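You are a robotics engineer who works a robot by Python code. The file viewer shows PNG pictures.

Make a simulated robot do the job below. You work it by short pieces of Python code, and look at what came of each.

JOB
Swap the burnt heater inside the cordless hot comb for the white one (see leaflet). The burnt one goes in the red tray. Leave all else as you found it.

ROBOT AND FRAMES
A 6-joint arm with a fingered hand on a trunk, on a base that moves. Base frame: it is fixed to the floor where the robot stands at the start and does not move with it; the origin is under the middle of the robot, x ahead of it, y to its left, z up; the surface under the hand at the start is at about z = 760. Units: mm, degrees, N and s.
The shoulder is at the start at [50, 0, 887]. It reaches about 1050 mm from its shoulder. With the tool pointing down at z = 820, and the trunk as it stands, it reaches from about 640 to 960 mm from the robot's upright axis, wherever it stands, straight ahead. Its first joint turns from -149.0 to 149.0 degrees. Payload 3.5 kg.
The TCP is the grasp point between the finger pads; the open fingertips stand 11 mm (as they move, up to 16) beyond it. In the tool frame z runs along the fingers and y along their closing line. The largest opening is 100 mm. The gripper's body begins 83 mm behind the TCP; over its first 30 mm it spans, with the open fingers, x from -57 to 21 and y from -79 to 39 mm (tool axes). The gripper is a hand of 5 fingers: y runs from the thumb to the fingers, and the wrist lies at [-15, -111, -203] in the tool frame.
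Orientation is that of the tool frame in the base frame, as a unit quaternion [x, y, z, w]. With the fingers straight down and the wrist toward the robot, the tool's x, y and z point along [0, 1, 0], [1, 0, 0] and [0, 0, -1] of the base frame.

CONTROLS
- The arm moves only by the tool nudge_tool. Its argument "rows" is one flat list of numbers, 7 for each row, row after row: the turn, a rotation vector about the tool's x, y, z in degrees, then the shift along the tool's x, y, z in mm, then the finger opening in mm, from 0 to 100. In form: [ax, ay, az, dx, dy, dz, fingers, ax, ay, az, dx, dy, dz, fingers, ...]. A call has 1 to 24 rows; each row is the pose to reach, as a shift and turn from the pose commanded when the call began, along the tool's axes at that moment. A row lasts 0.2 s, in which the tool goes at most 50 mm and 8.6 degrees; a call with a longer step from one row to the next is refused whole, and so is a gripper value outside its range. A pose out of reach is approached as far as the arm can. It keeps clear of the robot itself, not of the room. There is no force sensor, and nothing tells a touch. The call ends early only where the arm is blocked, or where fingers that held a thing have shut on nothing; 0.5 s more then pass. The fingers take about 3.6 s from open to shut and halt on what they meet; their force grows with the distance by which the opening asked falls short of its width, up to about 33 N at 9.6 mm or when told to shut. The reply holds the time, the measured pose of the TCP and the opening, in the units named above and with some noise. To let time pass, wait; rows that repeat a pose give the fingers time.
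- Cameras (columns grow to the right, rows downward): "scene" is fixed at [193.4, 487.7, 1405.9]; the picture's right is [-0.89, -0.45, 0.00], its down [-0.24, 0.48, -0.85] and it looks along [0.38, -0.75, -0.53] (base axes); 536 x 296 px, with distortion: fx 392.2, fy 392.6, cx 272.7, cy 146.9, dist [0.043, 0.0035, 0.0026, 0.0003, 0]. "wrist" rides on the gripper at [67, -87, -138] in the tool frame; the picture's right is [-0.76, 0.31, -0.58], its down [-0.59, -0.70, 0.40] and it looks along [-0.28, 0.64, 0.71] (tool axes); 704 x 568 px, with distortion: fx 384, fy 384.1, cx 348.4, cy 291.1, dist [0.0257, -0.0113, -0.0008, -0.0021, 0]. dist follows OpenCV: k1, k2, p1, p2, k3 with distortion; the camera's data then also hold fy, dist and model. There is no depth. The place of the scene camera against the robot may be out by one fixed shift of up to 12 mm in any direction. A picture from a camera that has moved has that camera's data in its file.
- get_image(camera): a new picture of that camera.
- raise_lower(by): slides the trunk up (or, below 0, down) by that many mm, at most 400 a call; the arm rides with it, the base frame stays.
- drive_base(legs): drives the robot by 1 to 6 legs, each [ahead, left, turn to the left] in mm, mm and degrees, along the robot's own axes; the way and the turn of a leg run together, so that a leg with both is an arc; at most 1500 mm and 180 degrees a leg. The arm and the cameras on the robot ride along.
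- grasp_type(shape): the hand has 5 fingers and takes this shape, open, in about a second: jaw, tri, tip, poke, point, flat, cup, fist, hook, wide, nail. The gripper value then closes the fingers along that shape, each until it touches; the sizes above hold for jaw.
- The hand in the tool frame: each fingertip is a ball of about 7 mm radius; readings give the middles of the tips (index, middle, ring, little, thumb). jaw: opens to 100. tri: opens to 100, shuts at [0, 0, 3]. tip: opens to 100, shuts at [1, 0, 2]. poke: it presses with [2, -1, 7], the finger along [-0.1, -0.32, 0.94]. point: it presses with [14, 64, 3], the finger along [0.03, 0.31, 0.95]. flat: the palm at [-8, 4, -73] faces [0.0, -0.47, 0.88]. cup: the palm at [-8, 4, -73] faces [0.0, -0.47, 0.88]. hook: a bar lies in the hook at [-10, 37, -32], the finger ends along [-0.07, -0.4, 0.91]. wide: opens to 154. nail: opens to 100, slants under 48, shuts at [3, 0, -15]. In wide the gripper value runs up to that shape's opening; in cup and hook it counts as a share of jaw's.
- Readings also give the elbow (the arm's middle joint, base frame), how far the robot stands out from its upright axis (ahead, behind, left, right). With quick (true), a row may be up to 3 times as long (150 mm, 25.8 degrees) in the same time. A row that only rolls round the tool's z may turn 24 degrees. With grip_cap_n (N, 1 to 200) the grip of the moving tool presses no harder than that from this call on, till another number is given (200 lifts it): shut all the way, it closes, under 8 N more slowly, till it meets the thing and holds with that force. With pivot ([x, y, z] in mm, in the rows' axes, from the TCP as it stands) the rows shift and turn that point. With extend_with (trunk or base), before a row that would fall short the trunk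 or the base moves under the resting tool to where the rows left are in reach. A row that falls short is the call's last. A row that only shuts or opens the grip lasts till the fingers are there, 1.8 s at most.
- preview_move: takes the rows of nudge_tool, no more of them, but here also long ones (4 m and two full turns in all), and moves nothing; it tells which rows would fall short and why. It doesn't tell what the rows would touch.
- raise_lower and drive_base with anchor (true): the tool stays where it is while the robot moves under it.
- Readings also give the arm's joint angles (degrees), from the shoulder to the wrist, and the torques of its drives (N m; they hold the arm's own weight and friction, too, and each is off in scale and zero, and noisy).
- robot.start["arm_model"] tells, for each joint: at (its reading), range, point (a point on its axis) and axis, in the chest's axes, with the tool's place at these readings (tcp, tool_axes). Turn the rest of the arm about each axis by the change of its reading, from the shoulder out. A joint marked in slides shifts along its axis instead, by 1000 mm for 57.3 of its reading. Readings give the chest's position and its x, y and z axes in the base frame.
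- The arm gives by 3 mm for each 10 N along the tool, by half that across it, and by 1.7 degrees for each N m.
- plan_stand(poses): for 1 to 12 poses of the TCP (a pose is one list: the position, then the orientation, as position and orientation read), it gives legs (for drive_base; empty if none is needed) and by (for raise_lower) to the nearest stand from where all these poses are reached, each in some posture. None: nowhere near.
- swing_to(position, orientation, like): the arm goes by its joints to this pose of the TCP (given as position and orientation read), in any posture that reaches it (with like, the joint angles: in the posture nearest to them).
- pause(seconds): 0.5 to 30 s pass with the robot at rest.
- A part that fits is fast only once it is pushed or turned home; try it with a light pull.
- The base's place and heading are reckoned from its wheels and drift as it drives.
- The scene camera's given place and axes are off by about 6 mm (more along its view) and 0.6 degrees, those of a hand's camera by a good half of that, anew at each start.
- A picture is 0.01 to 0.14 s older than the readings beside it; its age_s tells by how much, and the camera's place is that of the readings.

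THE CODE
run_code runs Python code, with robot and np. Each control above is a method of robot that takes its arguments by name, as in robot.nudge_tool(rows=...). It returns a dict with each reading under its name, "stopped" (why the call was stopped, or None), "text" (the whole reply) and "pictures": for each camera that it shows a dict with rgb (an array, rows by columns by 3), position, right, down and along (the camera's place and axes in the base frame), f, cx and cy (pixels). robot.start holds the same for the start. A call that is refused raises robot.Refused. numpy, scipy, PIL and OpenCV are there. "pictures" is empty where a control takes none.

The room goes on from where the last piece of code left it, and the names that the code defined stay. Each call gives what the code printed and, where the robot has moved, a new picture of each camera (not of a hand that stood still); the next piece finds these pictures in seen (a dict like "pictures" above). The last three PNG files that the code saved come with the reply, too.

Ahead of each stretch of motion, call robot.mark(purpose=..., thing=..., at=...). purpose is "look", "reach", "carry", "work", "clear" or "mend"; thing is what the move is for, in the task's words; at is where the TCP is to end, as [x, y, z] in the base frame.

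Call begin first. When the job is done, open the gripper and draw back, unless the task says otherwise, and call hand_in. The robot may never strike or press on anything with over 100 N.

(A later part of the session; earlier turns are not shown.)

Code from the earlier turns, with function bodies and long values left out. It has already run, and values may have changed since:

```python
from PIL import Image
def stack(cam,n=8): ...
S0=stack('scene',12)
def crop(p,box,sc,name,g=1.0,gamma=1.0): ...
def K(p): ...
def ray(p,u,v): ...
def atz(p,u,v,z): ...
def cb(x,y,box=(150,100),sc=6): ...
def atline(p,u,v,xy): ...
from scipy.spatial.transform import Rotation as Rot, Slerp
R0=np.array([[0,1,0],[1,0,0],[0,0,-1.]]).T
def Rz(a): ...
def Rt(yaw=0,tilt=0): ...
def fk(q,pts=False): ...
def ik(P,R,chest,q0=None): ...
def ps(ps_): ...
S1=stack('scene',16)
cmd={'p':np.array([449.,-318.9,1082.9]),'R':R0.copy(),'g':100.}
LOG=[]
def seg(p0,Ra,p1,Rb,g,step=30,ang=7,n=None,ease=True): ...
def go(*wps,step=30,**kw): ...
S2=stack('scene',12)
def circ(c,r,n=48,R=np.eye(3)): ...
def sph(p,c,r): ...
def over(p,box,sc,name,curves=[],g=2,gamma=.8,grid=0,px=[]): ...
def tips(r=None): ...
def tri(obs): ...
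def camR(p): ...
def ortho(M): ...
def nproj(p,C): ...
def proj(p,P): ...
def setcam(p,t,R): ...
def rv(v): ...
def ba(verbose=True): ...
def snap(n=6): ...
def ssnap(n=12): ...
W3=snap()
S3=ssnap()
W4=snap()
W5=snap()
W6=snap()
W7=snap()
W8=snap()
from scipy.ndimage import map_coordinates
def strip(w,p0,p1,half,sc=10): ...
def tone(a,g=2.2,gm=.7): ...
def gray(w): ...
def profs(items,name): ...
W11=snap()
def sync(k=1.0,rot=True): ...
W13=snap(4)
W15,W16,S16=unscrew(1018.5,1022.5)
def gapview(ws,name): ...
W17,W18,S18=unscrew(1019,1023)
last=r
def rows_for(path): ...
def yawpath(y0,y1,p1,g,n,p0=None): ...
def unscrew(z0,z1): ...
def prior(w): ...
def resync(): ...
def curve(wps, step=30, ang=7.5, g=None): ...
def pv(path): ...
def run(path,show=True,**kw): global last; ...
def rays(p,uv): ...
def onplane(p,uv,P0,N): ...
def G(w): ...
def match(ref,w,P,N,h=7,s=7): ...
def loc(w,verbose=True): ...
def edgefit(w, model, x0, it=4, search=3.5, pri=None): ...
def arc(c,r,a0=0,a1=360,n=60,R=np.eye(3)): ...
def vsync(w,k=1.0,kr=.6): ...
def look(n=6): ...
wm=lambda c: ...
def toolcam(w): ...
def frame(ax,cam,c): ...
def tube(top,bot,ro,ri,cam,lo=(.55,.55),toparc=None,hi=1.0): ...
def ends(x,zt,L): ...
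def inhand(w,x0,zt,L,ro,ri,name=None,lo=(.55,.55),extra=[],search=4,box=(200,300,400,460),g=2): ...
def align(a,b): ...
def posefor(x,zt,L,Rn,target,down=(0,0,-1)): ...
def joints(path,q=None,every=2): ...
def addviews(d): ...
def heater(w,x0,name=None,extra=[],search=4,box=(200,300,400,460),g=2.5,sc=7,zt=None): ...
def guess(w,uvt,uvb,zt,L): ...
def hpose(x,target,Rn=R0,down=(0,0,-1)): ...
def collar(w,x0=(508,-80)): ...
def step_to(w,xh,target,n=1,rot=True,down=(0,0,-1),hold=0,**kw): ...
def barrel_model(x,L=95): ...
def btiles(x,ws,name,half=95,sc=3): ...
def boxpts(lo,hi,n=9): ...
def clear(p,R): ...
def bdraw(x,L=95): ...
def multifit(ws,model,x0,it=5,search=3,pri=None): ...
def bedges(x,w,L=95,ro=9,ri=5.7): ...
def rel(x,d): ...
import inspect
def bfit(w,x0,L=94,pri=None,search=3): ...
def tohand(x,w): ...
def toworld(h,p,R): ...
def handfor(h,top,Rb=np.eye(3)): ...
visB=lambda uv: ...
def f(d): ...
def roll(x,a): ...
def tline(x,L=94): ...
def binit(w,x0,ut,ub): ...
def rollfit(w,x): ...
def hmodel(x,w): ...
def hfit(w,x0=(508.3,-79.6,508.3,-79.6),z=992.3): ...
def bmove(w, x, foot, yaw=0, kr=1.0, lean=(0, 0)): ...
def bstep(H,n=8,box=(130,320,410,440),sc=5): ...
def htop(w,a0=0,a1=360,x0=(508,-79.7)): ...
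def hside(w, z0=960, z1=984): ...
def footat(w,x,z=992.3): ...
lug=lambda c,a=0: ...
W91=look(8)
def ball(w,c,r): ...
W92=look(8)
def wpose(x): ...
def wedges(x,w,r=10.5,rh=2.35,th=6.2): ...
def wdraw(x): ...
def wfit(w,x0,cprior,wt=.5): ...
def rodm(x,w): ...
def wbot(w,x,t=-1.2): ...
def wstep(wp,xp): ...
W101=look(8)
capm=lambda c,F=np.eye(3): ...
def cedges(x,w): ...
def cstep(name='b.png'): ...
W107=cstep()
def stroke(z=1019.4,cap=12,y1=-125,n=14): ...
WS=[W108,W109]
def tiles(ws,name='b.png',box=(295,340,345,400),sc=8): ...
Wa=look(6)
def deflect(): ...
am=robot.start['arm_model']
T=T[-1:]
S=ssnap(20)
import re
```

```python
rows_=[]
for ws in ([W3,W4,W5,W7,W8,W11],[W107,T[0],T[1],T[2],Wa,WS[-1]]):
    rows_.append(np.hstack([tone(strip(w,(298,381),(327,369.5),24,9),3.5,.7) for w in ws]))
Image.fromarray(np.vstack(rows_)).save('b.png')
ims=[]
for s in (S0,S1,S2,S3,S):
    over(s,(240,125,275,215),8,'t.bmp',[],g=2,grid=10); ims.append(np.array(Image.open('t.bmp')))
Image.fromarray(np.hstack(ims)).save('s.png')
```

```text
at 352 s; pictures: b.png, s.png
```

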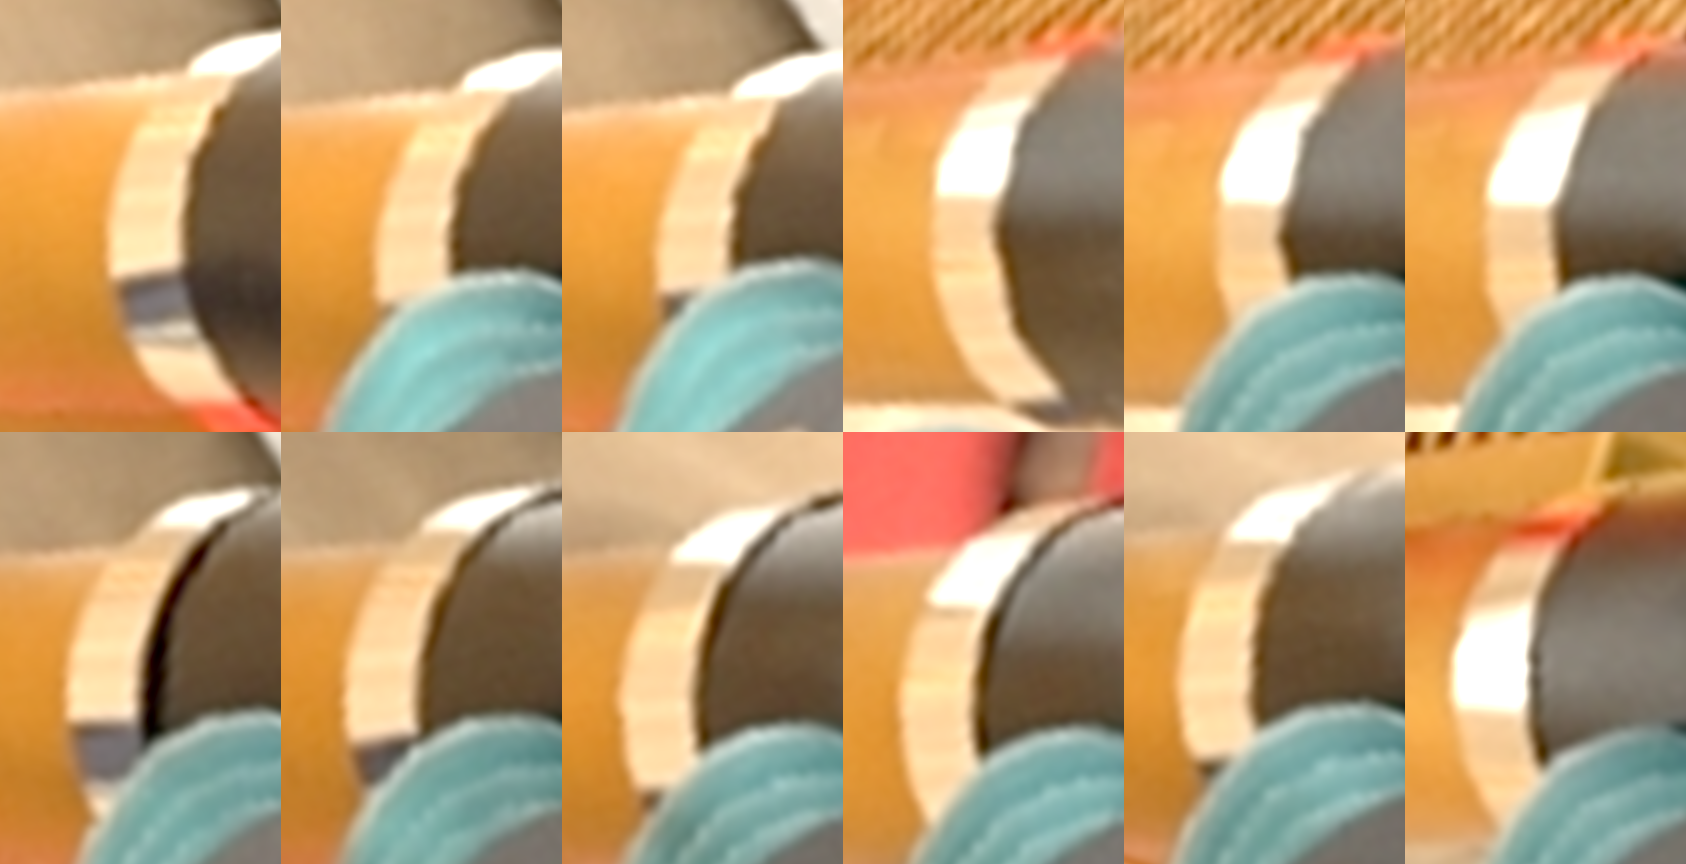

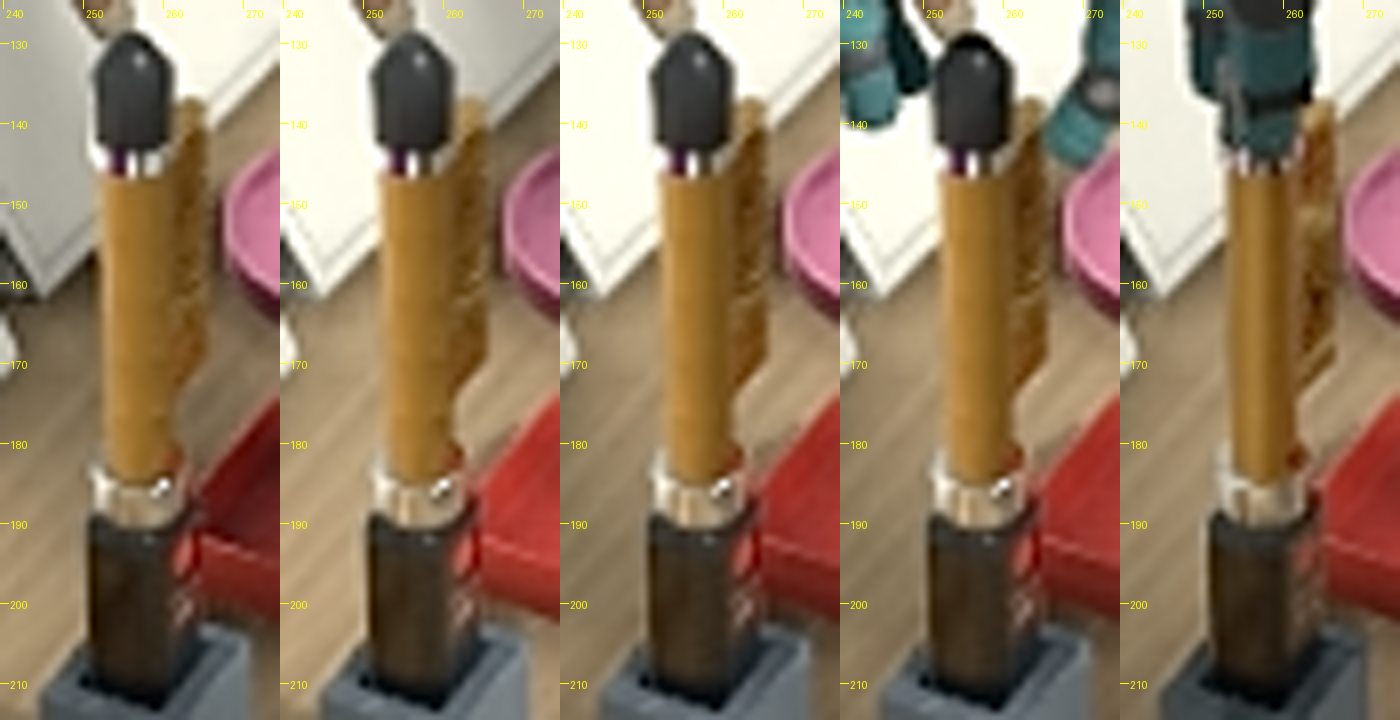

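```python
T=T[-1:]
for y0,y1 in ((-55,-88),(-88,-125)):
    run(yawpath(y0,y1,cmd['p'],0,4)); T.append(snap(8)); print('deflect',deflect())
    if abs(deflect())>3.5: break
tiles(T+[WS[-1]],box=(280,300,390,440),sc=4)
Image.fromarray(np.hstack([tone(strip(w,(298,381),(327,369.5),24,9),3.5,.7) for w in [W8,W13,W15,W17]+T[1:]])).save('c.png')
S=ssnap(20); over(S,(225,105,295,255),7,'s.png',[],g=2,grid=10)
```

```text
t 352.7 cmd [ 507.9  -80.3 1017.4] meas [509.2, -80.3, 1017.9] rot err [-0.23 -0.    0.06] w 11.6
 tips [[7.5, 10.8, 2.8], [-9.9, 10.4, 3.1], [-0.6, -14.7, 1.9]] tq [-0.25, 16.89, -1.04, -0.19, -0.77, -0.08, 0.42]
deflect -0.6000000000000002
t 354.1 cmd [ 507.9  -80.3 1017.4] meas [508.8, -80.3, 1017.6] rot err [-0.07  0.14 -0.17] w 11.2
 tips [[7.6, 9.8, 3.2], [-9.9, 10.4, 3.1], [-2.4, -14.7, 2.3]] tq [-0.83, 16.36, -0.98, -1.2, -0.33, -0.62, 0.45]
deflect 1.2499999999999996
at 354 s; pictures: scene, wrist, b.png, c.png, s.png
```

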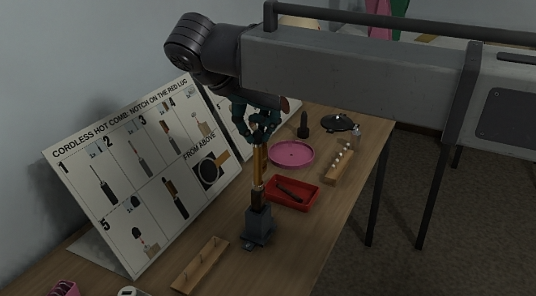

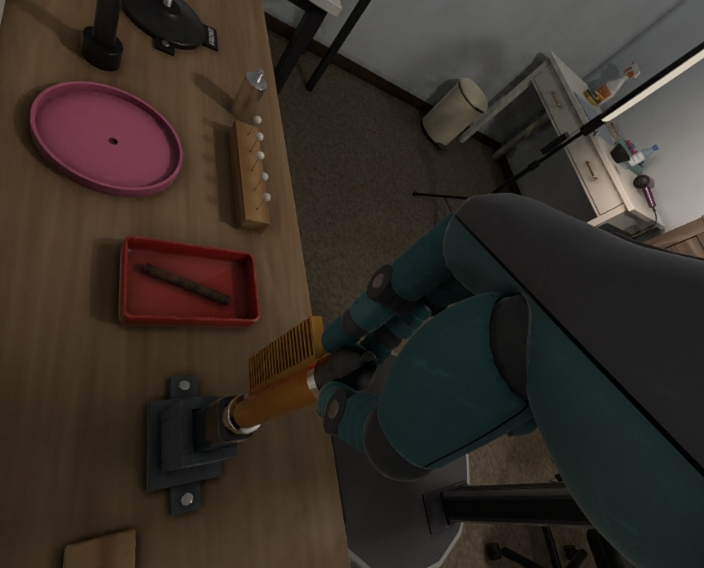

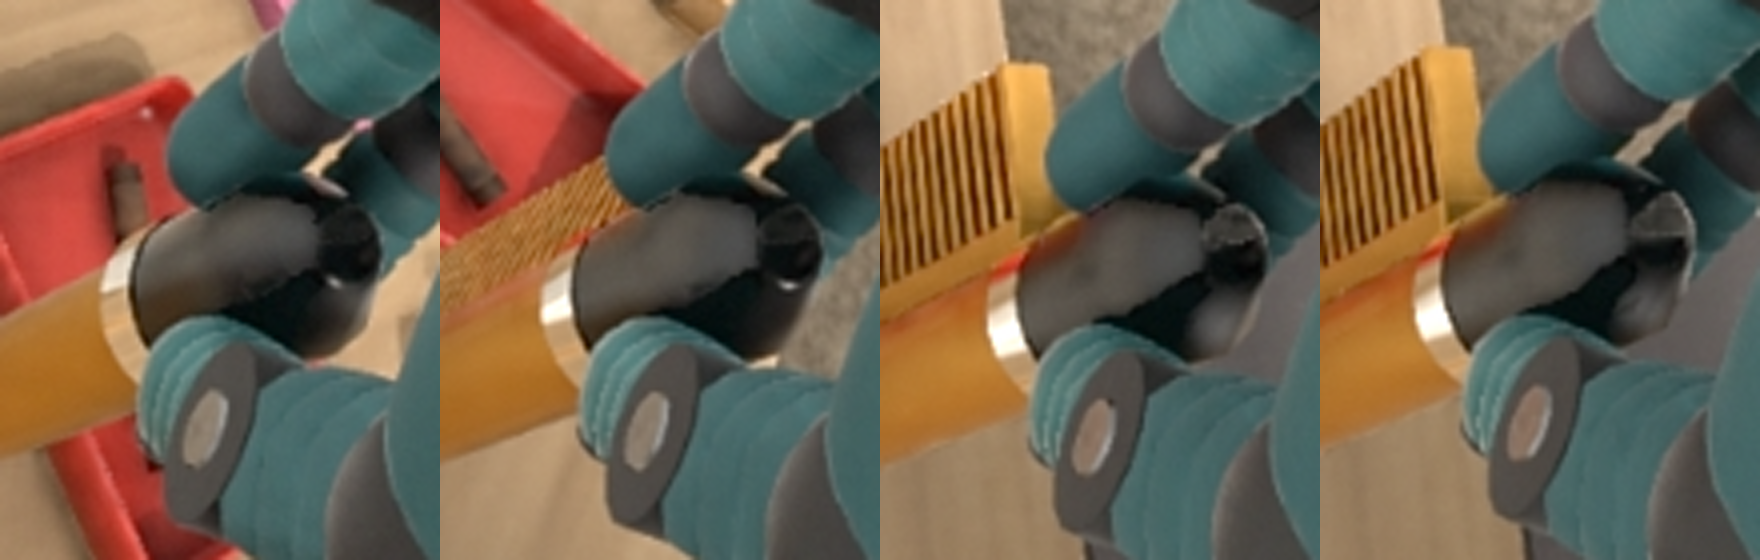

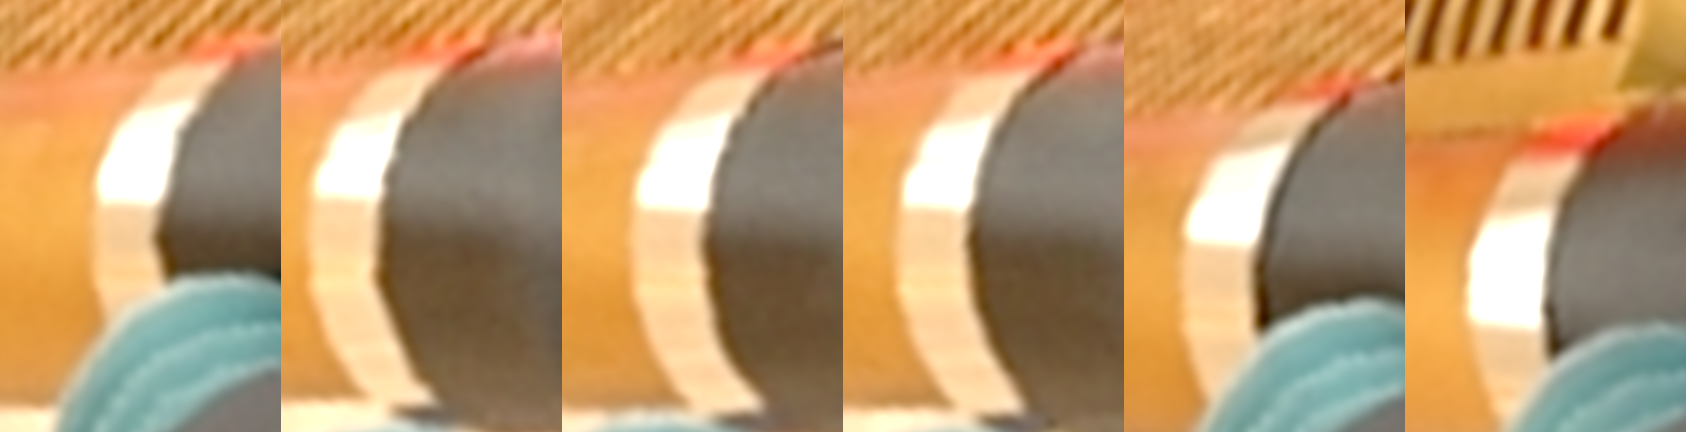

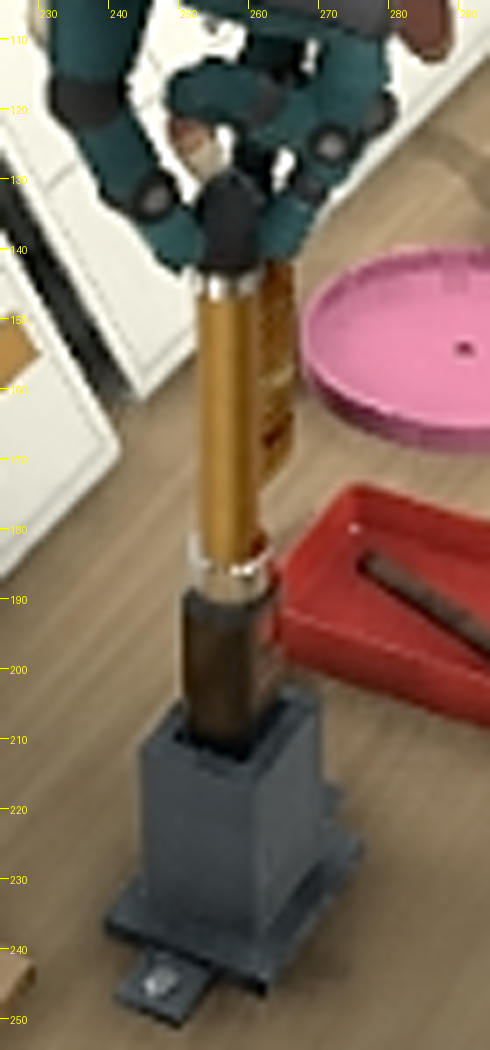

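```python
def jac(r):
    q=np.array(r['joint angles'])-am['at']; P=np.array(am['point'],float); A=np.array(am['axis'],float); t=np.array(am['tcp'],float)
    for i in range(7):
        if not A[i].any(): continue
        if am['slides'][i]:
            d=A[i]*q[i]*1000/57.3; P[i+1:]+=d; t=t+d
        else:
            Rm=rv(A[i]*q[i]); P[i+1:]=(P[i+1:]-P[i])@Rm.T+P[i]; t=Rm@(t-P[i])+P[i]; A[i+1:]=A[i+1:]@Rm.T
    return np.array([np.r_[A[i],0,0,0] if am['slides'][i] else np.r_[np.cross(A[i],(t-P[i])/1000),A[i]] for i in range(7)]),t+r['chest position']
J,t=jac(last); print(t); print(J.round(3))
Q=np.array([robot.pause(seconds=.5)['joint torques'] for k in range(4)]+[last['joint torques']]); print(Q.mean(0),Q.std(0))
at125=[r for _,R_,r in LOG if Rot.from_matrix(R_@Rt(-125).T).magnitude()<.02]
free=np.array([r['joint torques'] for r in at125 if r['gripper_width']>25]); print(len(free),free.mean(0),free.std(0))
sd=np.array([.4,.35,1,.45,.05,.07,.025])
def wrench(dq,J,sd=sd):
    pr=np.array([5,5,5,.1,.1,1.]); Aa=np.vstack([-J/sd[:,None],np.diag(1/pr)]); C=np.linalg.inv(Aa.T@Aa)
    return C@Aa.T@np.r_[dq/sd,np.zeros(6)],np.sqrt(np.diag(C))
for r in at125:
    if r['gripper_width']<25: print(r['t'],wrench(r['joint torques']-free.mean(0),J)[0].round(3))
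print(wrench(Q.mean(0)-free.mean(0),J))
```

```text
[ 507.87  -79.69 1017.45]
[[-0.08 -0.68  0.   -0.   -0.   -1.  ]
 [ 0.19  0.01  0.68  0.03 -1.    0.  ]
 [ 0.    0.   -0.    0.    0.    0.  ]
 [ 1.    0.03  0.01  0.    0.    0.  ]
 [-0.    0.2  -0.1   1.    0.03  0.01]
 [ 0.23 -0.02 -0.05  0.01 -0.85  0.52]
 [ 0.02 -0.03  0.01 -0.35 -0.5  -0.8 ]]
[-0.57 16.56 -0.98 -0.58 -0.34 -0.5   0.45] [0.18 0.13 0.09 0.33 0.03 0.07 0.02]
11 [-0.33 16.77 -1.03  0.43 -0.41 -0.31  0.43] [0.19 0.2  0.06 0.22 0.02 0.04 0.03]
91.4 [ 0.23 -0.46 -2.39 -0.02  0.02 -0.02]
266.8 [ 0.08  0.5   0.08 -0.09  0.03  0.09]
277.5 [ 0.34 -0.53  1.72  0.02  0.16 -0.07]
288.1 [ 0.47  0.34 -2.3  -0.05  0.01  0.03]
298.7 [-0.31  0.29  1.81 -0.03  0.06 -0.07]
308.9 [-0.05  0.2  -2.06 -0.04 -0.03  0.03]
318.9 [ 0.31  0.34  0.32 -0.06 -0.05  0.06]
328.7 [ 0.64  0.44 -1.85 -0.07 -0.04  0.03]
340.3 [ 0.28 -0.14 -1.79  0.03 -0.01  0.06]
354.1 [ 1.47 -0.6   0.18  0.06  0.04  0.04]
(array([ 0.89, -0.39,  0.1 ,  0.02,  0.03,  0.04]), array([0.36, 0.41, 0.46, 0.08, 0.07, 0.05]))
at 356 s; pictures: scene, wrist
```

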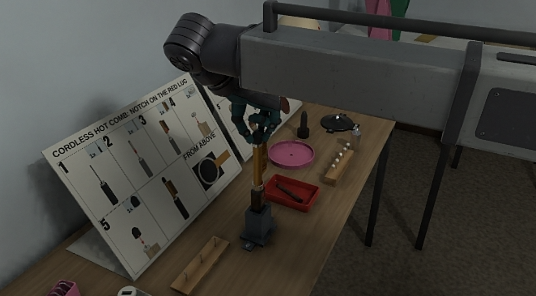

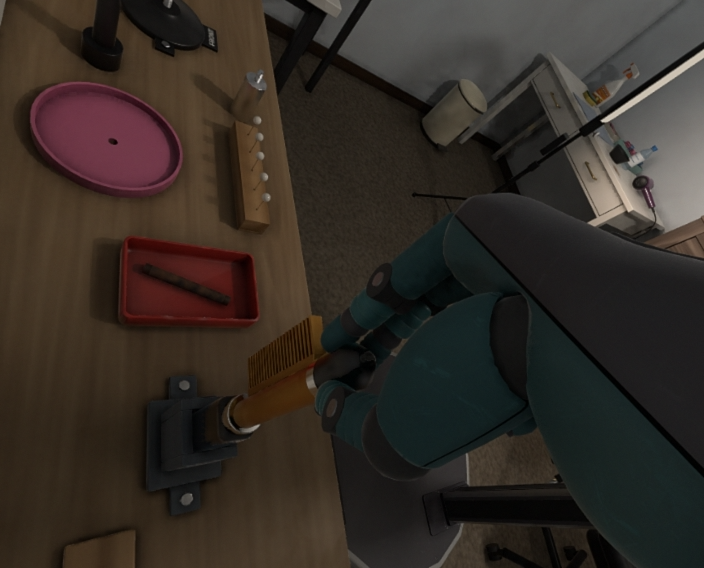

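```python
Wn=snap(16)
ims=[]
for w in [W8,W7,T[0],T[1],T[2],Wn]:
    ims.append(tone(strip(w,(298,382),(382,355),30,6),5,.7))
Image.fromarray(np.vstack([np.hstack(ims[:3]),np.hstack(ims[3:])])).save('b.png')
ims=[]
for w,c in ((W91,(241,307)),(W92,(248,306)),(W101,(305,384))):
    ims.append(tone(strip(w,(c[0]-45,c[1]),(c[0]+45,c[1]),45,6),5,.7))
Image.fromarray(np.hstack(ims)).save('c.png')
```

```text
at 356 s; pictures: b.png, c.png
```

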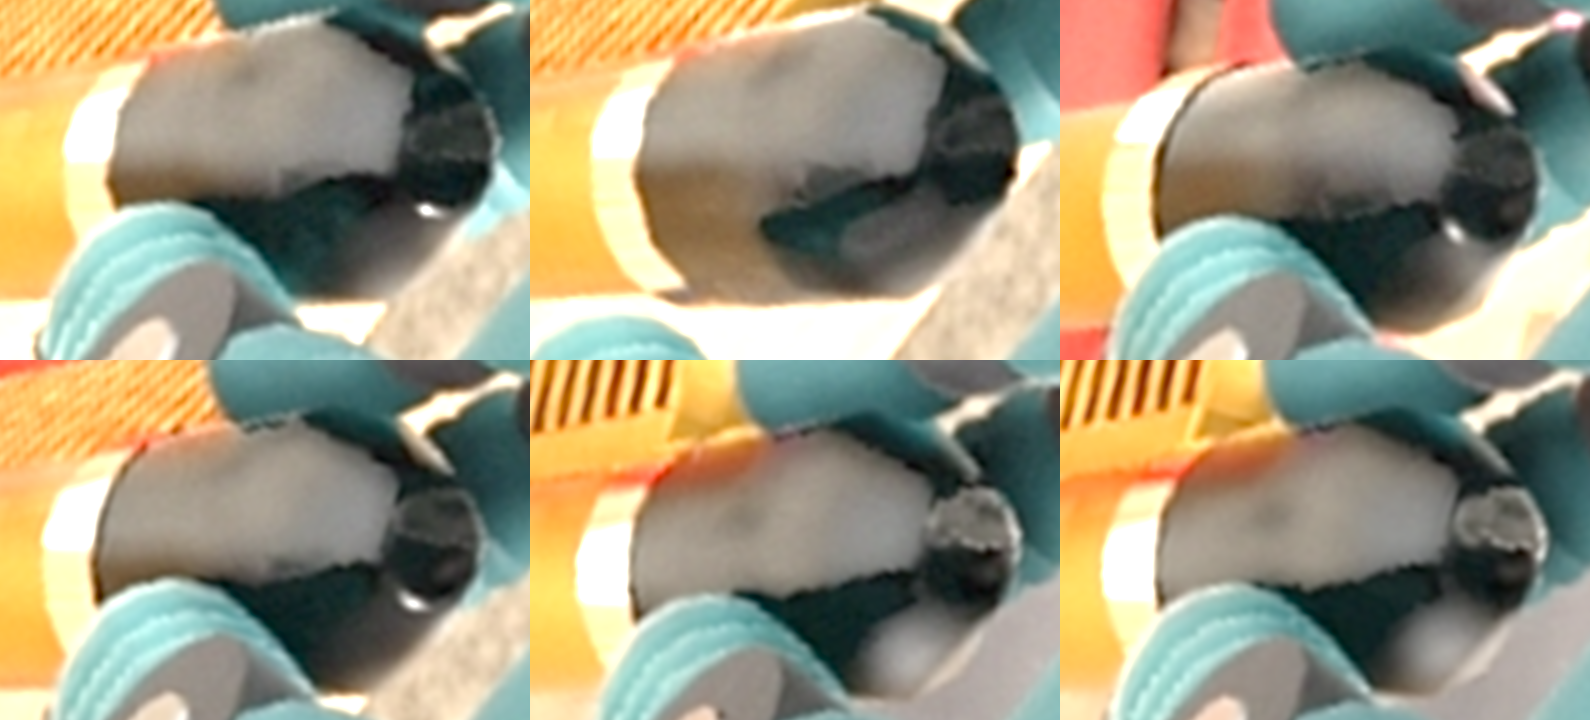

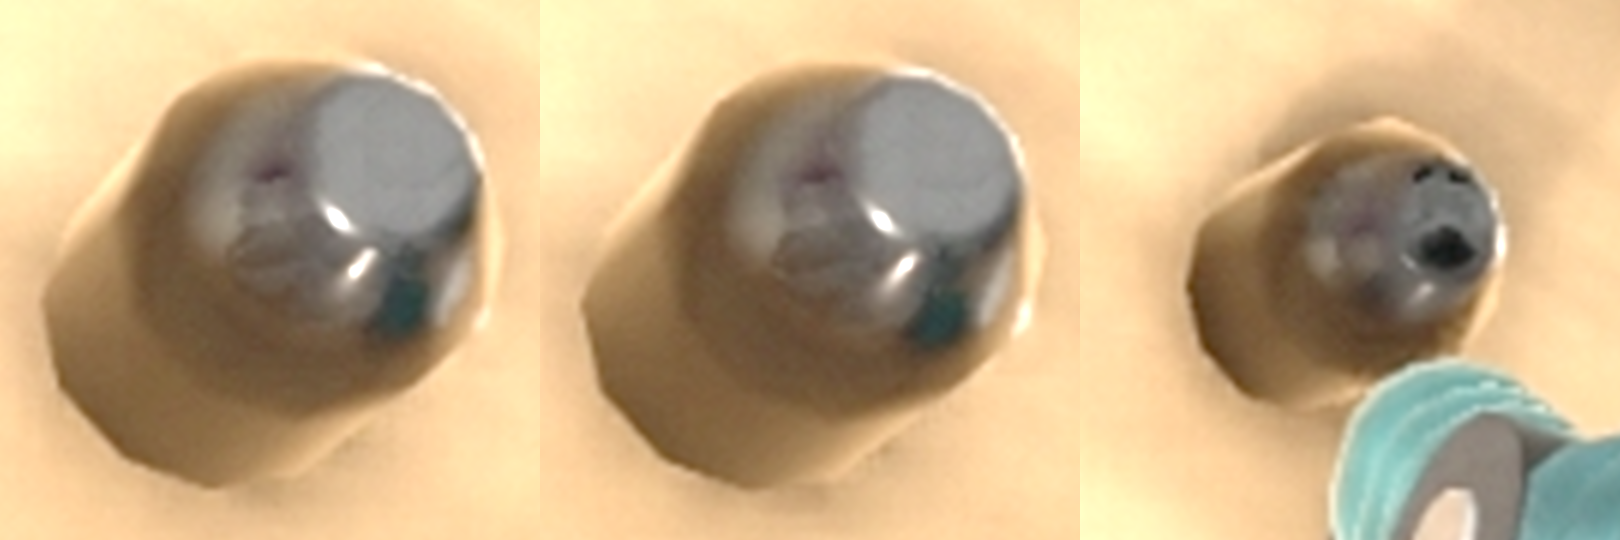

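```python
go(dict(g=32,n=1),show=False)
Wo1=snap(12)
run(yawpath(-125,55,[507.9,-80.3,1017.8],32,10))
Wo2=snap(12)
def capwash(w,name=None,a=(-60,25),zt=1033.8,rt=4.6):
    w={k:v for k,v in w.items() if k!='vis'}
    v=w['position'][:2]-[508,-80]; az=np.degrees(np.arctan2(v[1],v[0]))
    mw=lambda x,w:[arc(np.r_[x,999.],10.5,az+a[0],az+a[1],50)]
    mt=lambda x,w:[arc(np.r_[x,zt],rt,az+105,az+255,50)]
    def best(m):
        sc=[]
        for dx in np.arange(-3,3.1,.25):
            for dy in np.arange(-3,3.1,.25):
                uv=proj(w,m(np.array([508+dx,-80+dy]),w)[0]); t=np.gradient(uv,axis=0); t/=np.linalg.norm(t,axis=1)[:,None]; n=np.c_[-t[:,1],t[:,0]]
                f=lambda P:np.stack([map_coordinates(w['rgb'][...,c],[P[:,1],P[:,0]],order=1) for c in range(3)],-1)
                d=f(uv+n*.7)-f(uv-n*.7)
                sc.append((abs(d[:,2].mean()-.6*d[:,0].mean()) if m is mw else np.sqrt(np.linalg.norm(d,axis=1)).mean(),508+dx,-80+dy))
        return np.array(max(sc)[1:])
    b,_=multifit([w],mw,best(mw),search=1.2); t,_=multifit([w],mt,best(mt),search=1.2)
    over(w,(295,330,395,405),5,'t.bmp',mw(b,w)+mt(t,w),g=3)
    k=-v/(w['position'][2]-zt)
    return b,t,k,np.array(Image.open('t.bmp'))
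Rz_=[capwash(w) for w in (W3,W6,W7,Wo1,Wo2,W13)]
for b,t,k,_ in Rz_: print(b,t,t-b,k)
Image.fromarray(np.vstack([np.hstack([r[3] for r in Rz_[:3]]),np.hstack([r[3] for r in Rz_[3:]])])).save('b.png')
```

```text
t 360.9 cmd [ 507.9  -80.3 1017.8] meas [507.7, -80.7, 1018.5] rot err [-0.1  -0.33  0.2 ] w 31.8
 tips [[9.4, 23.9, 4.7], [-9.1, 23.0, 4.7], [0.1, -23.9, 2.7]] tq [-0.01, 15.32, -1.04, 0.51, 0.76, 0.27, 0.4]
[507.82 -80.22] [505.46 -78.89] [-2.36  1.33] [ 0.74 -0.58]
[511.22 -79.38] [510.06 -79.74] [-1.16 -0.36] [0.89 0.17]
[507.67 -80.08] [509.47 -77.58] [1.8  2.49] [-0.54 -0.76]
[509.22 -78.25] [511.29 -77.86] [2.07 0.39] [-0.88 -0.26]
[506.94 -79.35] [505.52 -82.06] [-1.42 -2.71] [0.88 0.27]
[508.16 -77.7 ] [508.74 -75.44] [0.58 2.26] [-0.52 -0.74]
at 361 s; pictures: scene, wrist, b.png
```

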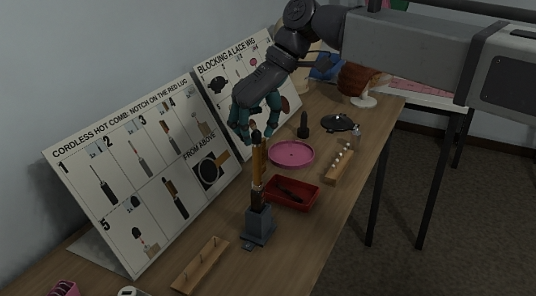

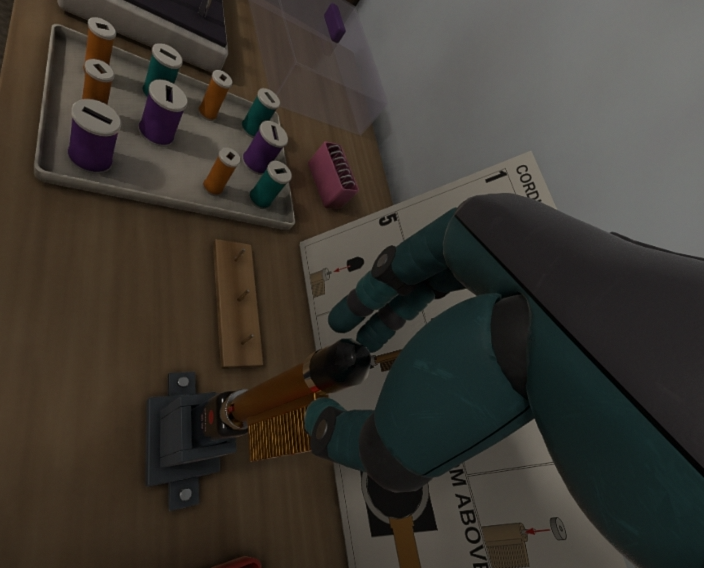

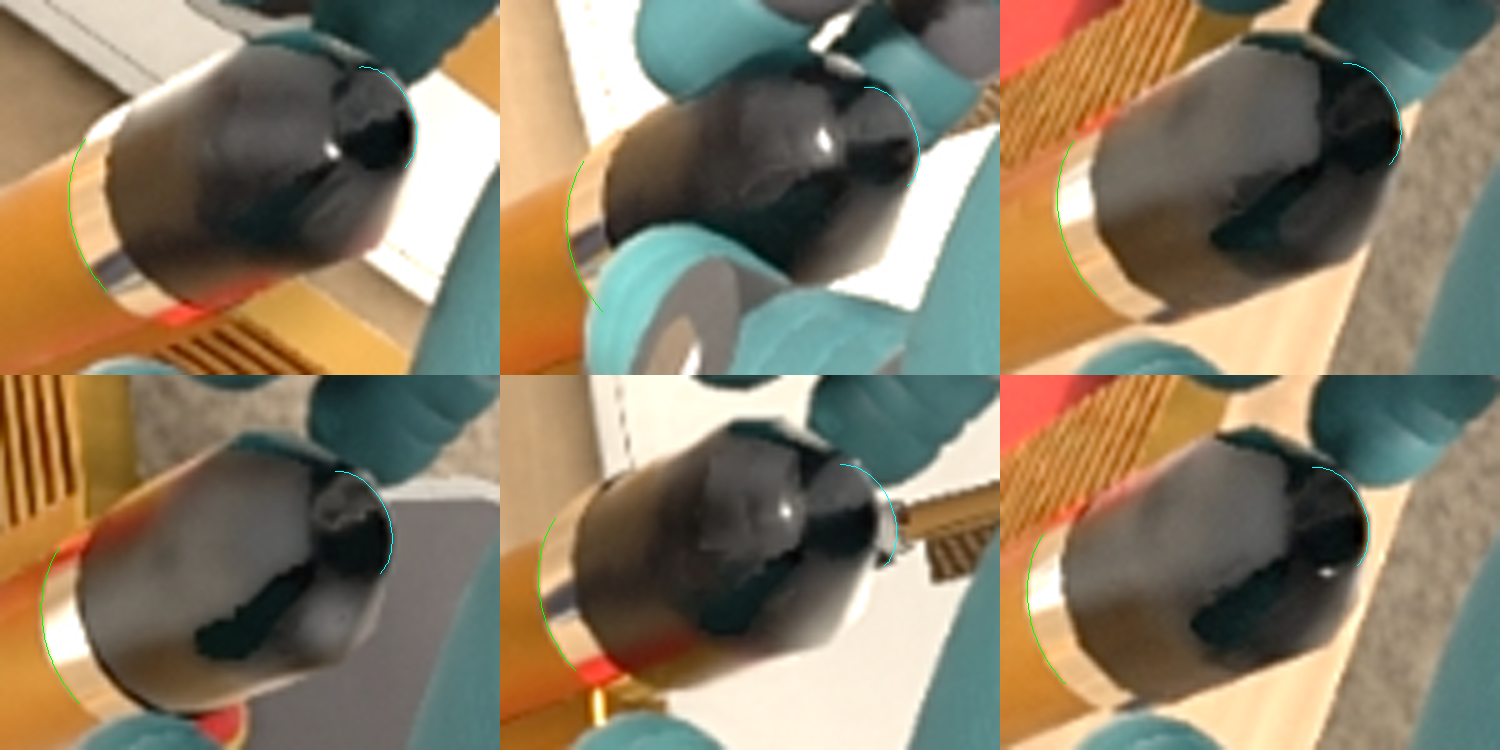

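```python
def capwash2(w,b,t0=None,zt=1031.,rt=4.6):
    w={k:v for k,v in w.items() if k!='vis'}
    v=w['position'][:2]-[508,-80]; az=np.degrees(np.arctan2(v[1],v[0]))
    mt=lambda x,w:[arc(np.r_[x,zt],rt,az+105,az+255,50)]
    t,_=multifit([w],mt,t0,search=1.3)
    over(w,(295,330,395,405),5,'t.bmp',[arc(np.r_[b,999.],10.5)]+mt(t,w),g=3)
    return b,t,-v/(w['position'][2]-zt),np.array(Image.open('t.bmp'))
ws=(W3,W6,W7,Wo1,Wo2,W13); R2=[]
for i,(w,r) in enumerate(zip(ws,Rz_)):
    t0=r[1]+2.8*r[2] if i!=4 else atz(w,361.3,357.5,1031)[:2]
    R2.append(capwash2(w,r[0],t0))
for b,t,k,_ in R2: print(t-b,k,'along',(t-b)@k/(k@k))
def solveh(rs):
    A=np.vstack([np.c_[np.eye(2),k] for b,t,k,_ in rs]); y=np.concatenate([t-b for b,t,k,_ in rs]); x=np.linalg.lstsq(A,y,rcond=None)[0]; return x,(A@x-y)
print('first',solveh([R2[0],R2[2]]),solveh(R2[:3])); print('now',solveh(R2[3:5]))
Image.fromarray(np.vstack([np.hstack([r[3] for r in R2[:3]]),np.hstack([r[3] for r in R2[3:]])])).save('b.png')
S=ssnap(20); ims=[]
for s in (S2,S):
    over(s,(245,122,270,152),24,'t.bmp',[],g=2,grid=5); ims.append(np.array(Image.open('t.bmp')))
Image.fromarray(np.hstack(ims)).save('s.png')
```

```text
[-0.24 -0.33] [ 0.73 -0.56] along 0.01332043274529977
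[1.51 0.14] [0.87 0.17] along 1.702269539266398
[0.23 0.35] [-0.53 -0.74] along -0.46110078113994907
[-0.44 -0.34] [-0.86 -0.26] along 0.573162450309514
[-0.32 -0.46] [0.86 0.26] along -0.4912618362766027
[-0.97  0.22] [-0.51 -0.72] along 0.42529167409439617
first (array([ 0.04, -0.27, -0.44]), array([-0.04,  0.3 ,  0.04, -0.3 ])) (array([0.39, 0.17, 0.3 ]), array([ 0.85,  0.33, -0.85,  0.08,  0.01, -0.4 ]))
now (array([-0.38, -0.4 ,  0.04]), array([ 0.02, -0.07, -0.02,  0.07]))
at 361 s; pictures: b.png, s.png
```

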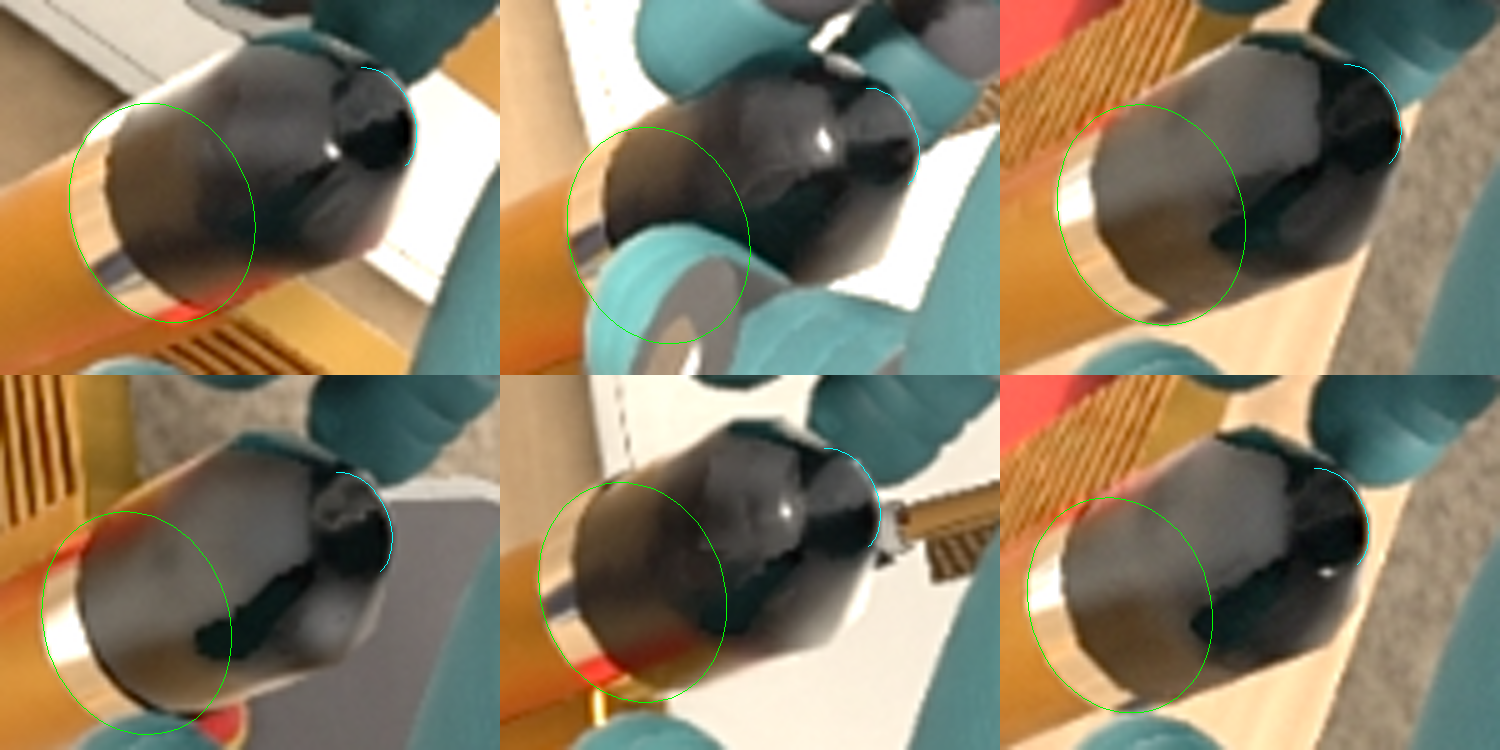

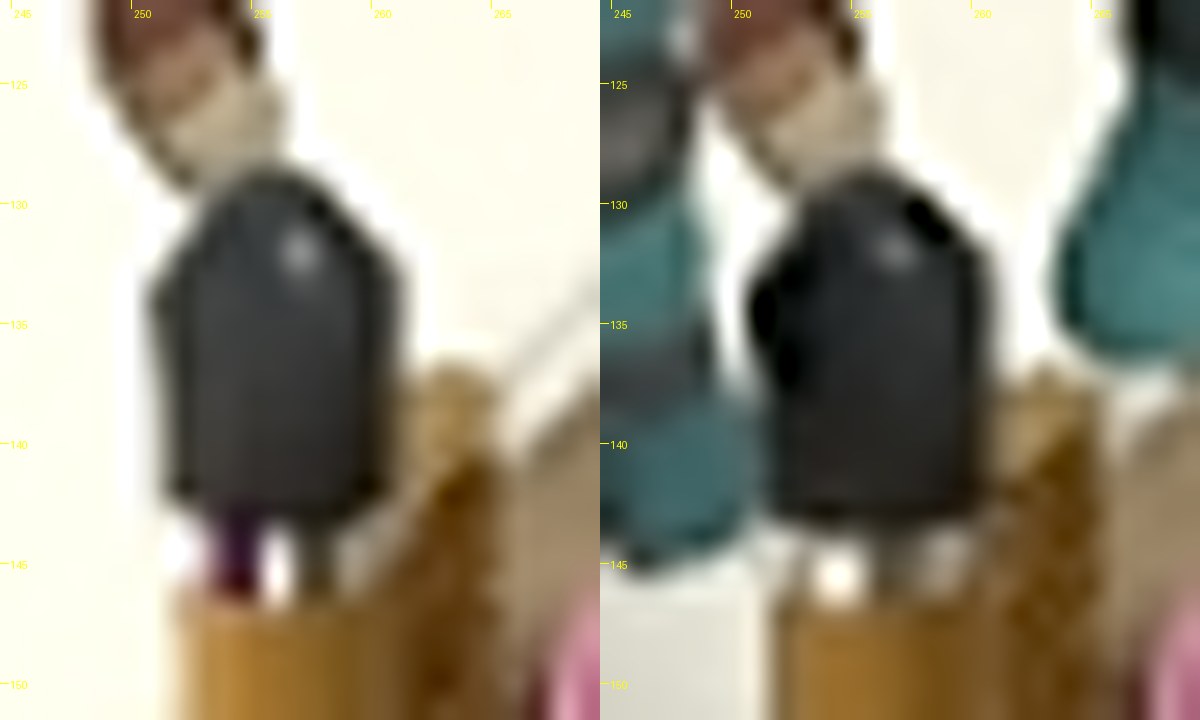

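```python
def feats(r):
    J,t=jac(r); R=Rot.from_quat(r['orientation']).as_matrix(); g=np.array([0,0,-1.])
    F=[]
    for i in range(7):
        a=J[i,3:]
        if i==0: F.append([1.])
        elif i==2: F.append([1.])
        elif i==3: F.append([1,J[i,2]])
        elif i==1: F.append([1,J[i,2]]+[a@np.cross(R[:,k],g) for k in (0,1)])
        elif i==6: F.append([1.])
        else: F.append([1,J[i,2]]+[a@np.cross(R[:,k],g) for k in (0,1)])
    return F,J
fr=[r for p_,R_,r in LOG if r['t']>85 and r['gripper_width']>25 and R_[2,2]<-.999 and 960<p_[2]<1060]
print(len(fr),sorted(round(np.degrees(Rot.from_matrix(Rot.from_quat(r['orientation']).as_matrix()@R0.T).as_rotvec())[2]) for r in fr))
go(dict(g=0,n=2),grip_cap_n=22)
T=[look(6)]; TR=[last]
for y0,y1 in ((55,25),(25,0),(0,-20)):
    run(yawpath(y0,y1,cmd['p']-[0,0,.25],0,3)); T.append(look(6)); TR.append(last); print('deflect',deflect())
    if abs(deflect())>3.5: break
tiles(T,box=(285,300,395,440),sc=4)
for r in fr: print(round(np.degrees(Rot.from_matrix(Rot.from_quat(r['orientation']).as_matrix()@R0.T).as_rotvec())[2]),r['position'][2],r['joint torques'])
```

```text
27 [-125, -125, -125, -125, -125, -125, -125, -125, -125, -125, -125, -125, 0, 0, 0, 0, 20, 20, 45, 55, 105, 105, 105, 105, 105, 105, 105]
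t 362.8 cmd [ 507.9  -80.3 1017.8] meas [508.6, -79.8, 1017.6] rot err [ 0.07 -0.14 -0.02] w 12.6
 tips [[8.1, 12.2, 3.6], [-8.0, 11.8, 2.9], [-0.4, -13.7, 2.9]] tq [-0.34, 16.61, -1.07, 0.15, 0.83, 0.4, 0.41]
loc [ 508.61  -80.34 1018.22] -cmd [ 0.71 -0.04  0.42] rot [-0.06 -0.06  0.07] n 7 rms 0.11 sd [0.44 0.38 0.4 ]
t 364.0 cmd [ 507.9   -80.3  1017.55] meas [508.3, -80.1, 1017.1] rot err [ 0.    0.   -0.25] w 8.7
 tips [[10.3, 12.2, 3.0], [-9.5, 10.9, 2.6], [-3.5, -13.5, 1.3]] tq [-0.61, 15.5, -1.03, 1.21, 0.47, 1.0, 0.46]
loc [ 508.13  -80.61 1017.79] -cmd [ 0.23 -0.31  0.24] rot [ 0.17  0.09 -0.04] n 24 rms 0.08 sd [0.32 0.25 0.38]
deflect 3.9000000000000004
-125 1019.3 [-0.23, 16.36, -1.01, 0.76, -0.44, -0.2, 0.49]
-125 1018.6 [-0.05, 16.48, -0.99, 0.77, -0.41, -0.4, 0.38]
-125 1019.7 [0.11, 16.64, -1.0, 0.19, -0.42, -0.31, 0.4]
0 1042.7 [-0.78, 14.6, -1.02, 0.99, 0.17, 0.94, 0.47]
0 1006.0 [-0.56, 14.8, -0.98, -0.39, 0.19, 0.93, 0.44]
20 1015.1 [-0.75, 14.85, -1.07, 0.17, 0.4, 0.72, 0.46]
20 986.3 [-0.83, 14.81, -0.99, -1.01, 0.44, 0.87, 0.46]
0 962.9 [-0.47, 14.23, -1.01, -1.87, 0.24, 0.96, 0.45]
0 1031.0 [0.12, 14.15, -1.03, 1.05, 0.24, 0.95, 0.41]
-125 1020.6 [-0.45, 16.94, -0.99, 0.32, -0.38, -0.32, 0.44]
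105 1019.7 [-0.6, 16.89, -1.09, 0.35, 0.61, -0.35, 0.47]
-125 1017.0 [-0.33, 17.05, -0.97, 0.24, -0.4, -0.31, 0.42]
105 1017.9 [-0.89, 16.71, -1.03, 0.23, 0.62, -0.35, 0.46]
-125 1019.4 [-0.38, 16.7, -1.05, 0.12, -0.43, -0.32, 0.41]
105 1020.7 [0.34, 17.07, -1.05, -0.18, 0.66, -0.27, 0.39]
-125 1018.0 [-0.49, 16.93, -1.13, 0.46, -0.4, -0.3, 0.43]
105 1019.0 [-0.4, 17.33, -0.99, -0.35, 0.55, -0.32, 0.46]
-125 1019.4 [-0.49, 16.9, -1.15, 0.72, -0.39, -0.31, 0.43]
105 1020.8 [-1.12, 16.98, -0.87, 0.49, 0.61, -0.34, 0.45]
-125 1019.4 [-0.59, 16.84, -1.0, 0.47, -0.39, -0.3, 0.45]
105 1018.9 [-1.09, 16.98, -1.02, 0.16, 0.63, -0.2, 0.38]
-125 1018.8 [-0.34, 16.85, -1.04, 0.23, -0.41, -0.34, 0.42]
105 1020.2 [-0.64, 17.4, -1.15, 0.04, 0.54, -0.29, 0.45]
-125 1018.3 [-0.35, 16.81, -1.03, 0.49, -0.42, -0.3, 0.41]
45 1019.2 [-0.18, 15.12, -1.17, 0.14, 0.67, 0.53, 0.41]
-125 1015.2 [-0.12, 16.82, -0.99, 0.56, -0.42, -0.26, 0.43]
55 1018.5 [-0.01, 15.32, -1.04, 0.51, 0.76, 0.27, 0.4]
at 364 s; pictures: scene, wrist, b.png
```

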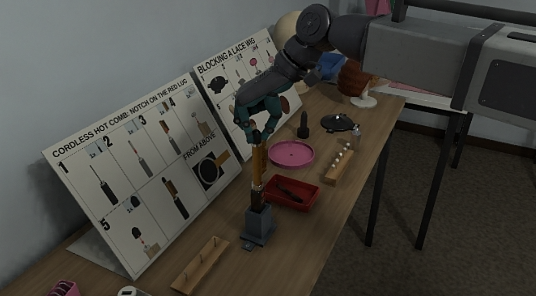

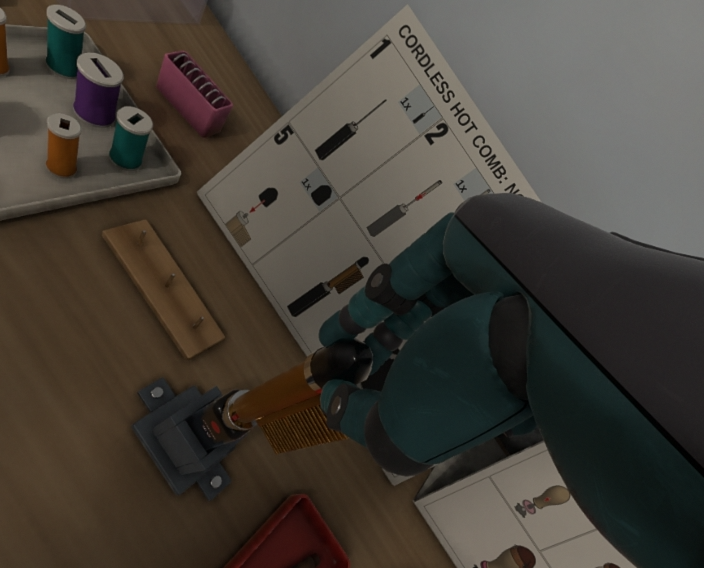

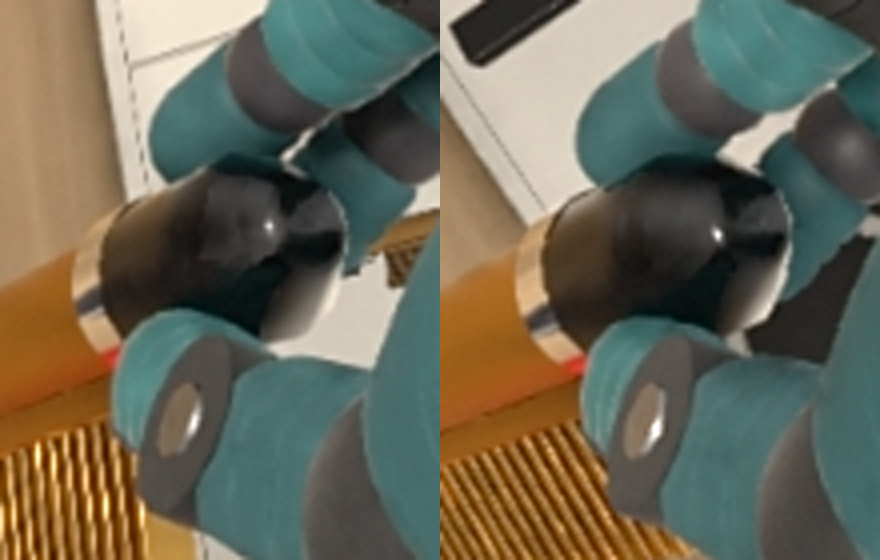

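```python
def base(y): return np.array([-.5,np.interp(y,[0,20,45],[14.45,14.8,15.15]),-1.03,.3,np.interp(y,[0,20,45],[.21,.42,.67]),np.interp(y,[0,20,45],[.96,.82,.5]),.43])
print(wrench(last['joint torques']-base(25),jac(last)[0]))
run(yawpath(25,10,cmd['p'],0,3)); T.append(look(8)); print('deflect',deflect())
print(wrench(last['joint torques']-base(10),jac(last)[0]))
tiles(T,box=(285,300,395,440),sc=5)
```

```text
(array([-0.85,  0.17, -0.57,  0.04, -0.02,  0.06]), array([0.38, 0.42, 0.53, 0.08, 0.08, 0.06]))
t 365.0 cmd [ 507.9   -80.3  1017.55] meas [507.8, -80.7, 1017.4] rot err [ 0.1  -0.24  0.23] w 9.1
 tips [[9.4, 12.8, 4.2], [-8.4, 10.9, 2.9], [-1.8, -13.6, 1.9]] tq [-1.13, 14.45, -1.04, 0.69, 0.39, 1.03, 0.54]
loc [ 507.91  -80.84 1017.87] -cmd [ 0.01 -0.54  0.32] rot [ 0.09 -0.07  0.4 ] n 30 rms 0.06 sd [0.24 0.23 0.3 ]
deflect 2.3
(array([-0.68, -0.67,  0.43,  0.05,  0.02,  0.15]), array([0.39, 0.42, 0.54, 0.08, 0.08, 0.06]))
at 365 s; pictures: scene, wrist, b.png
```

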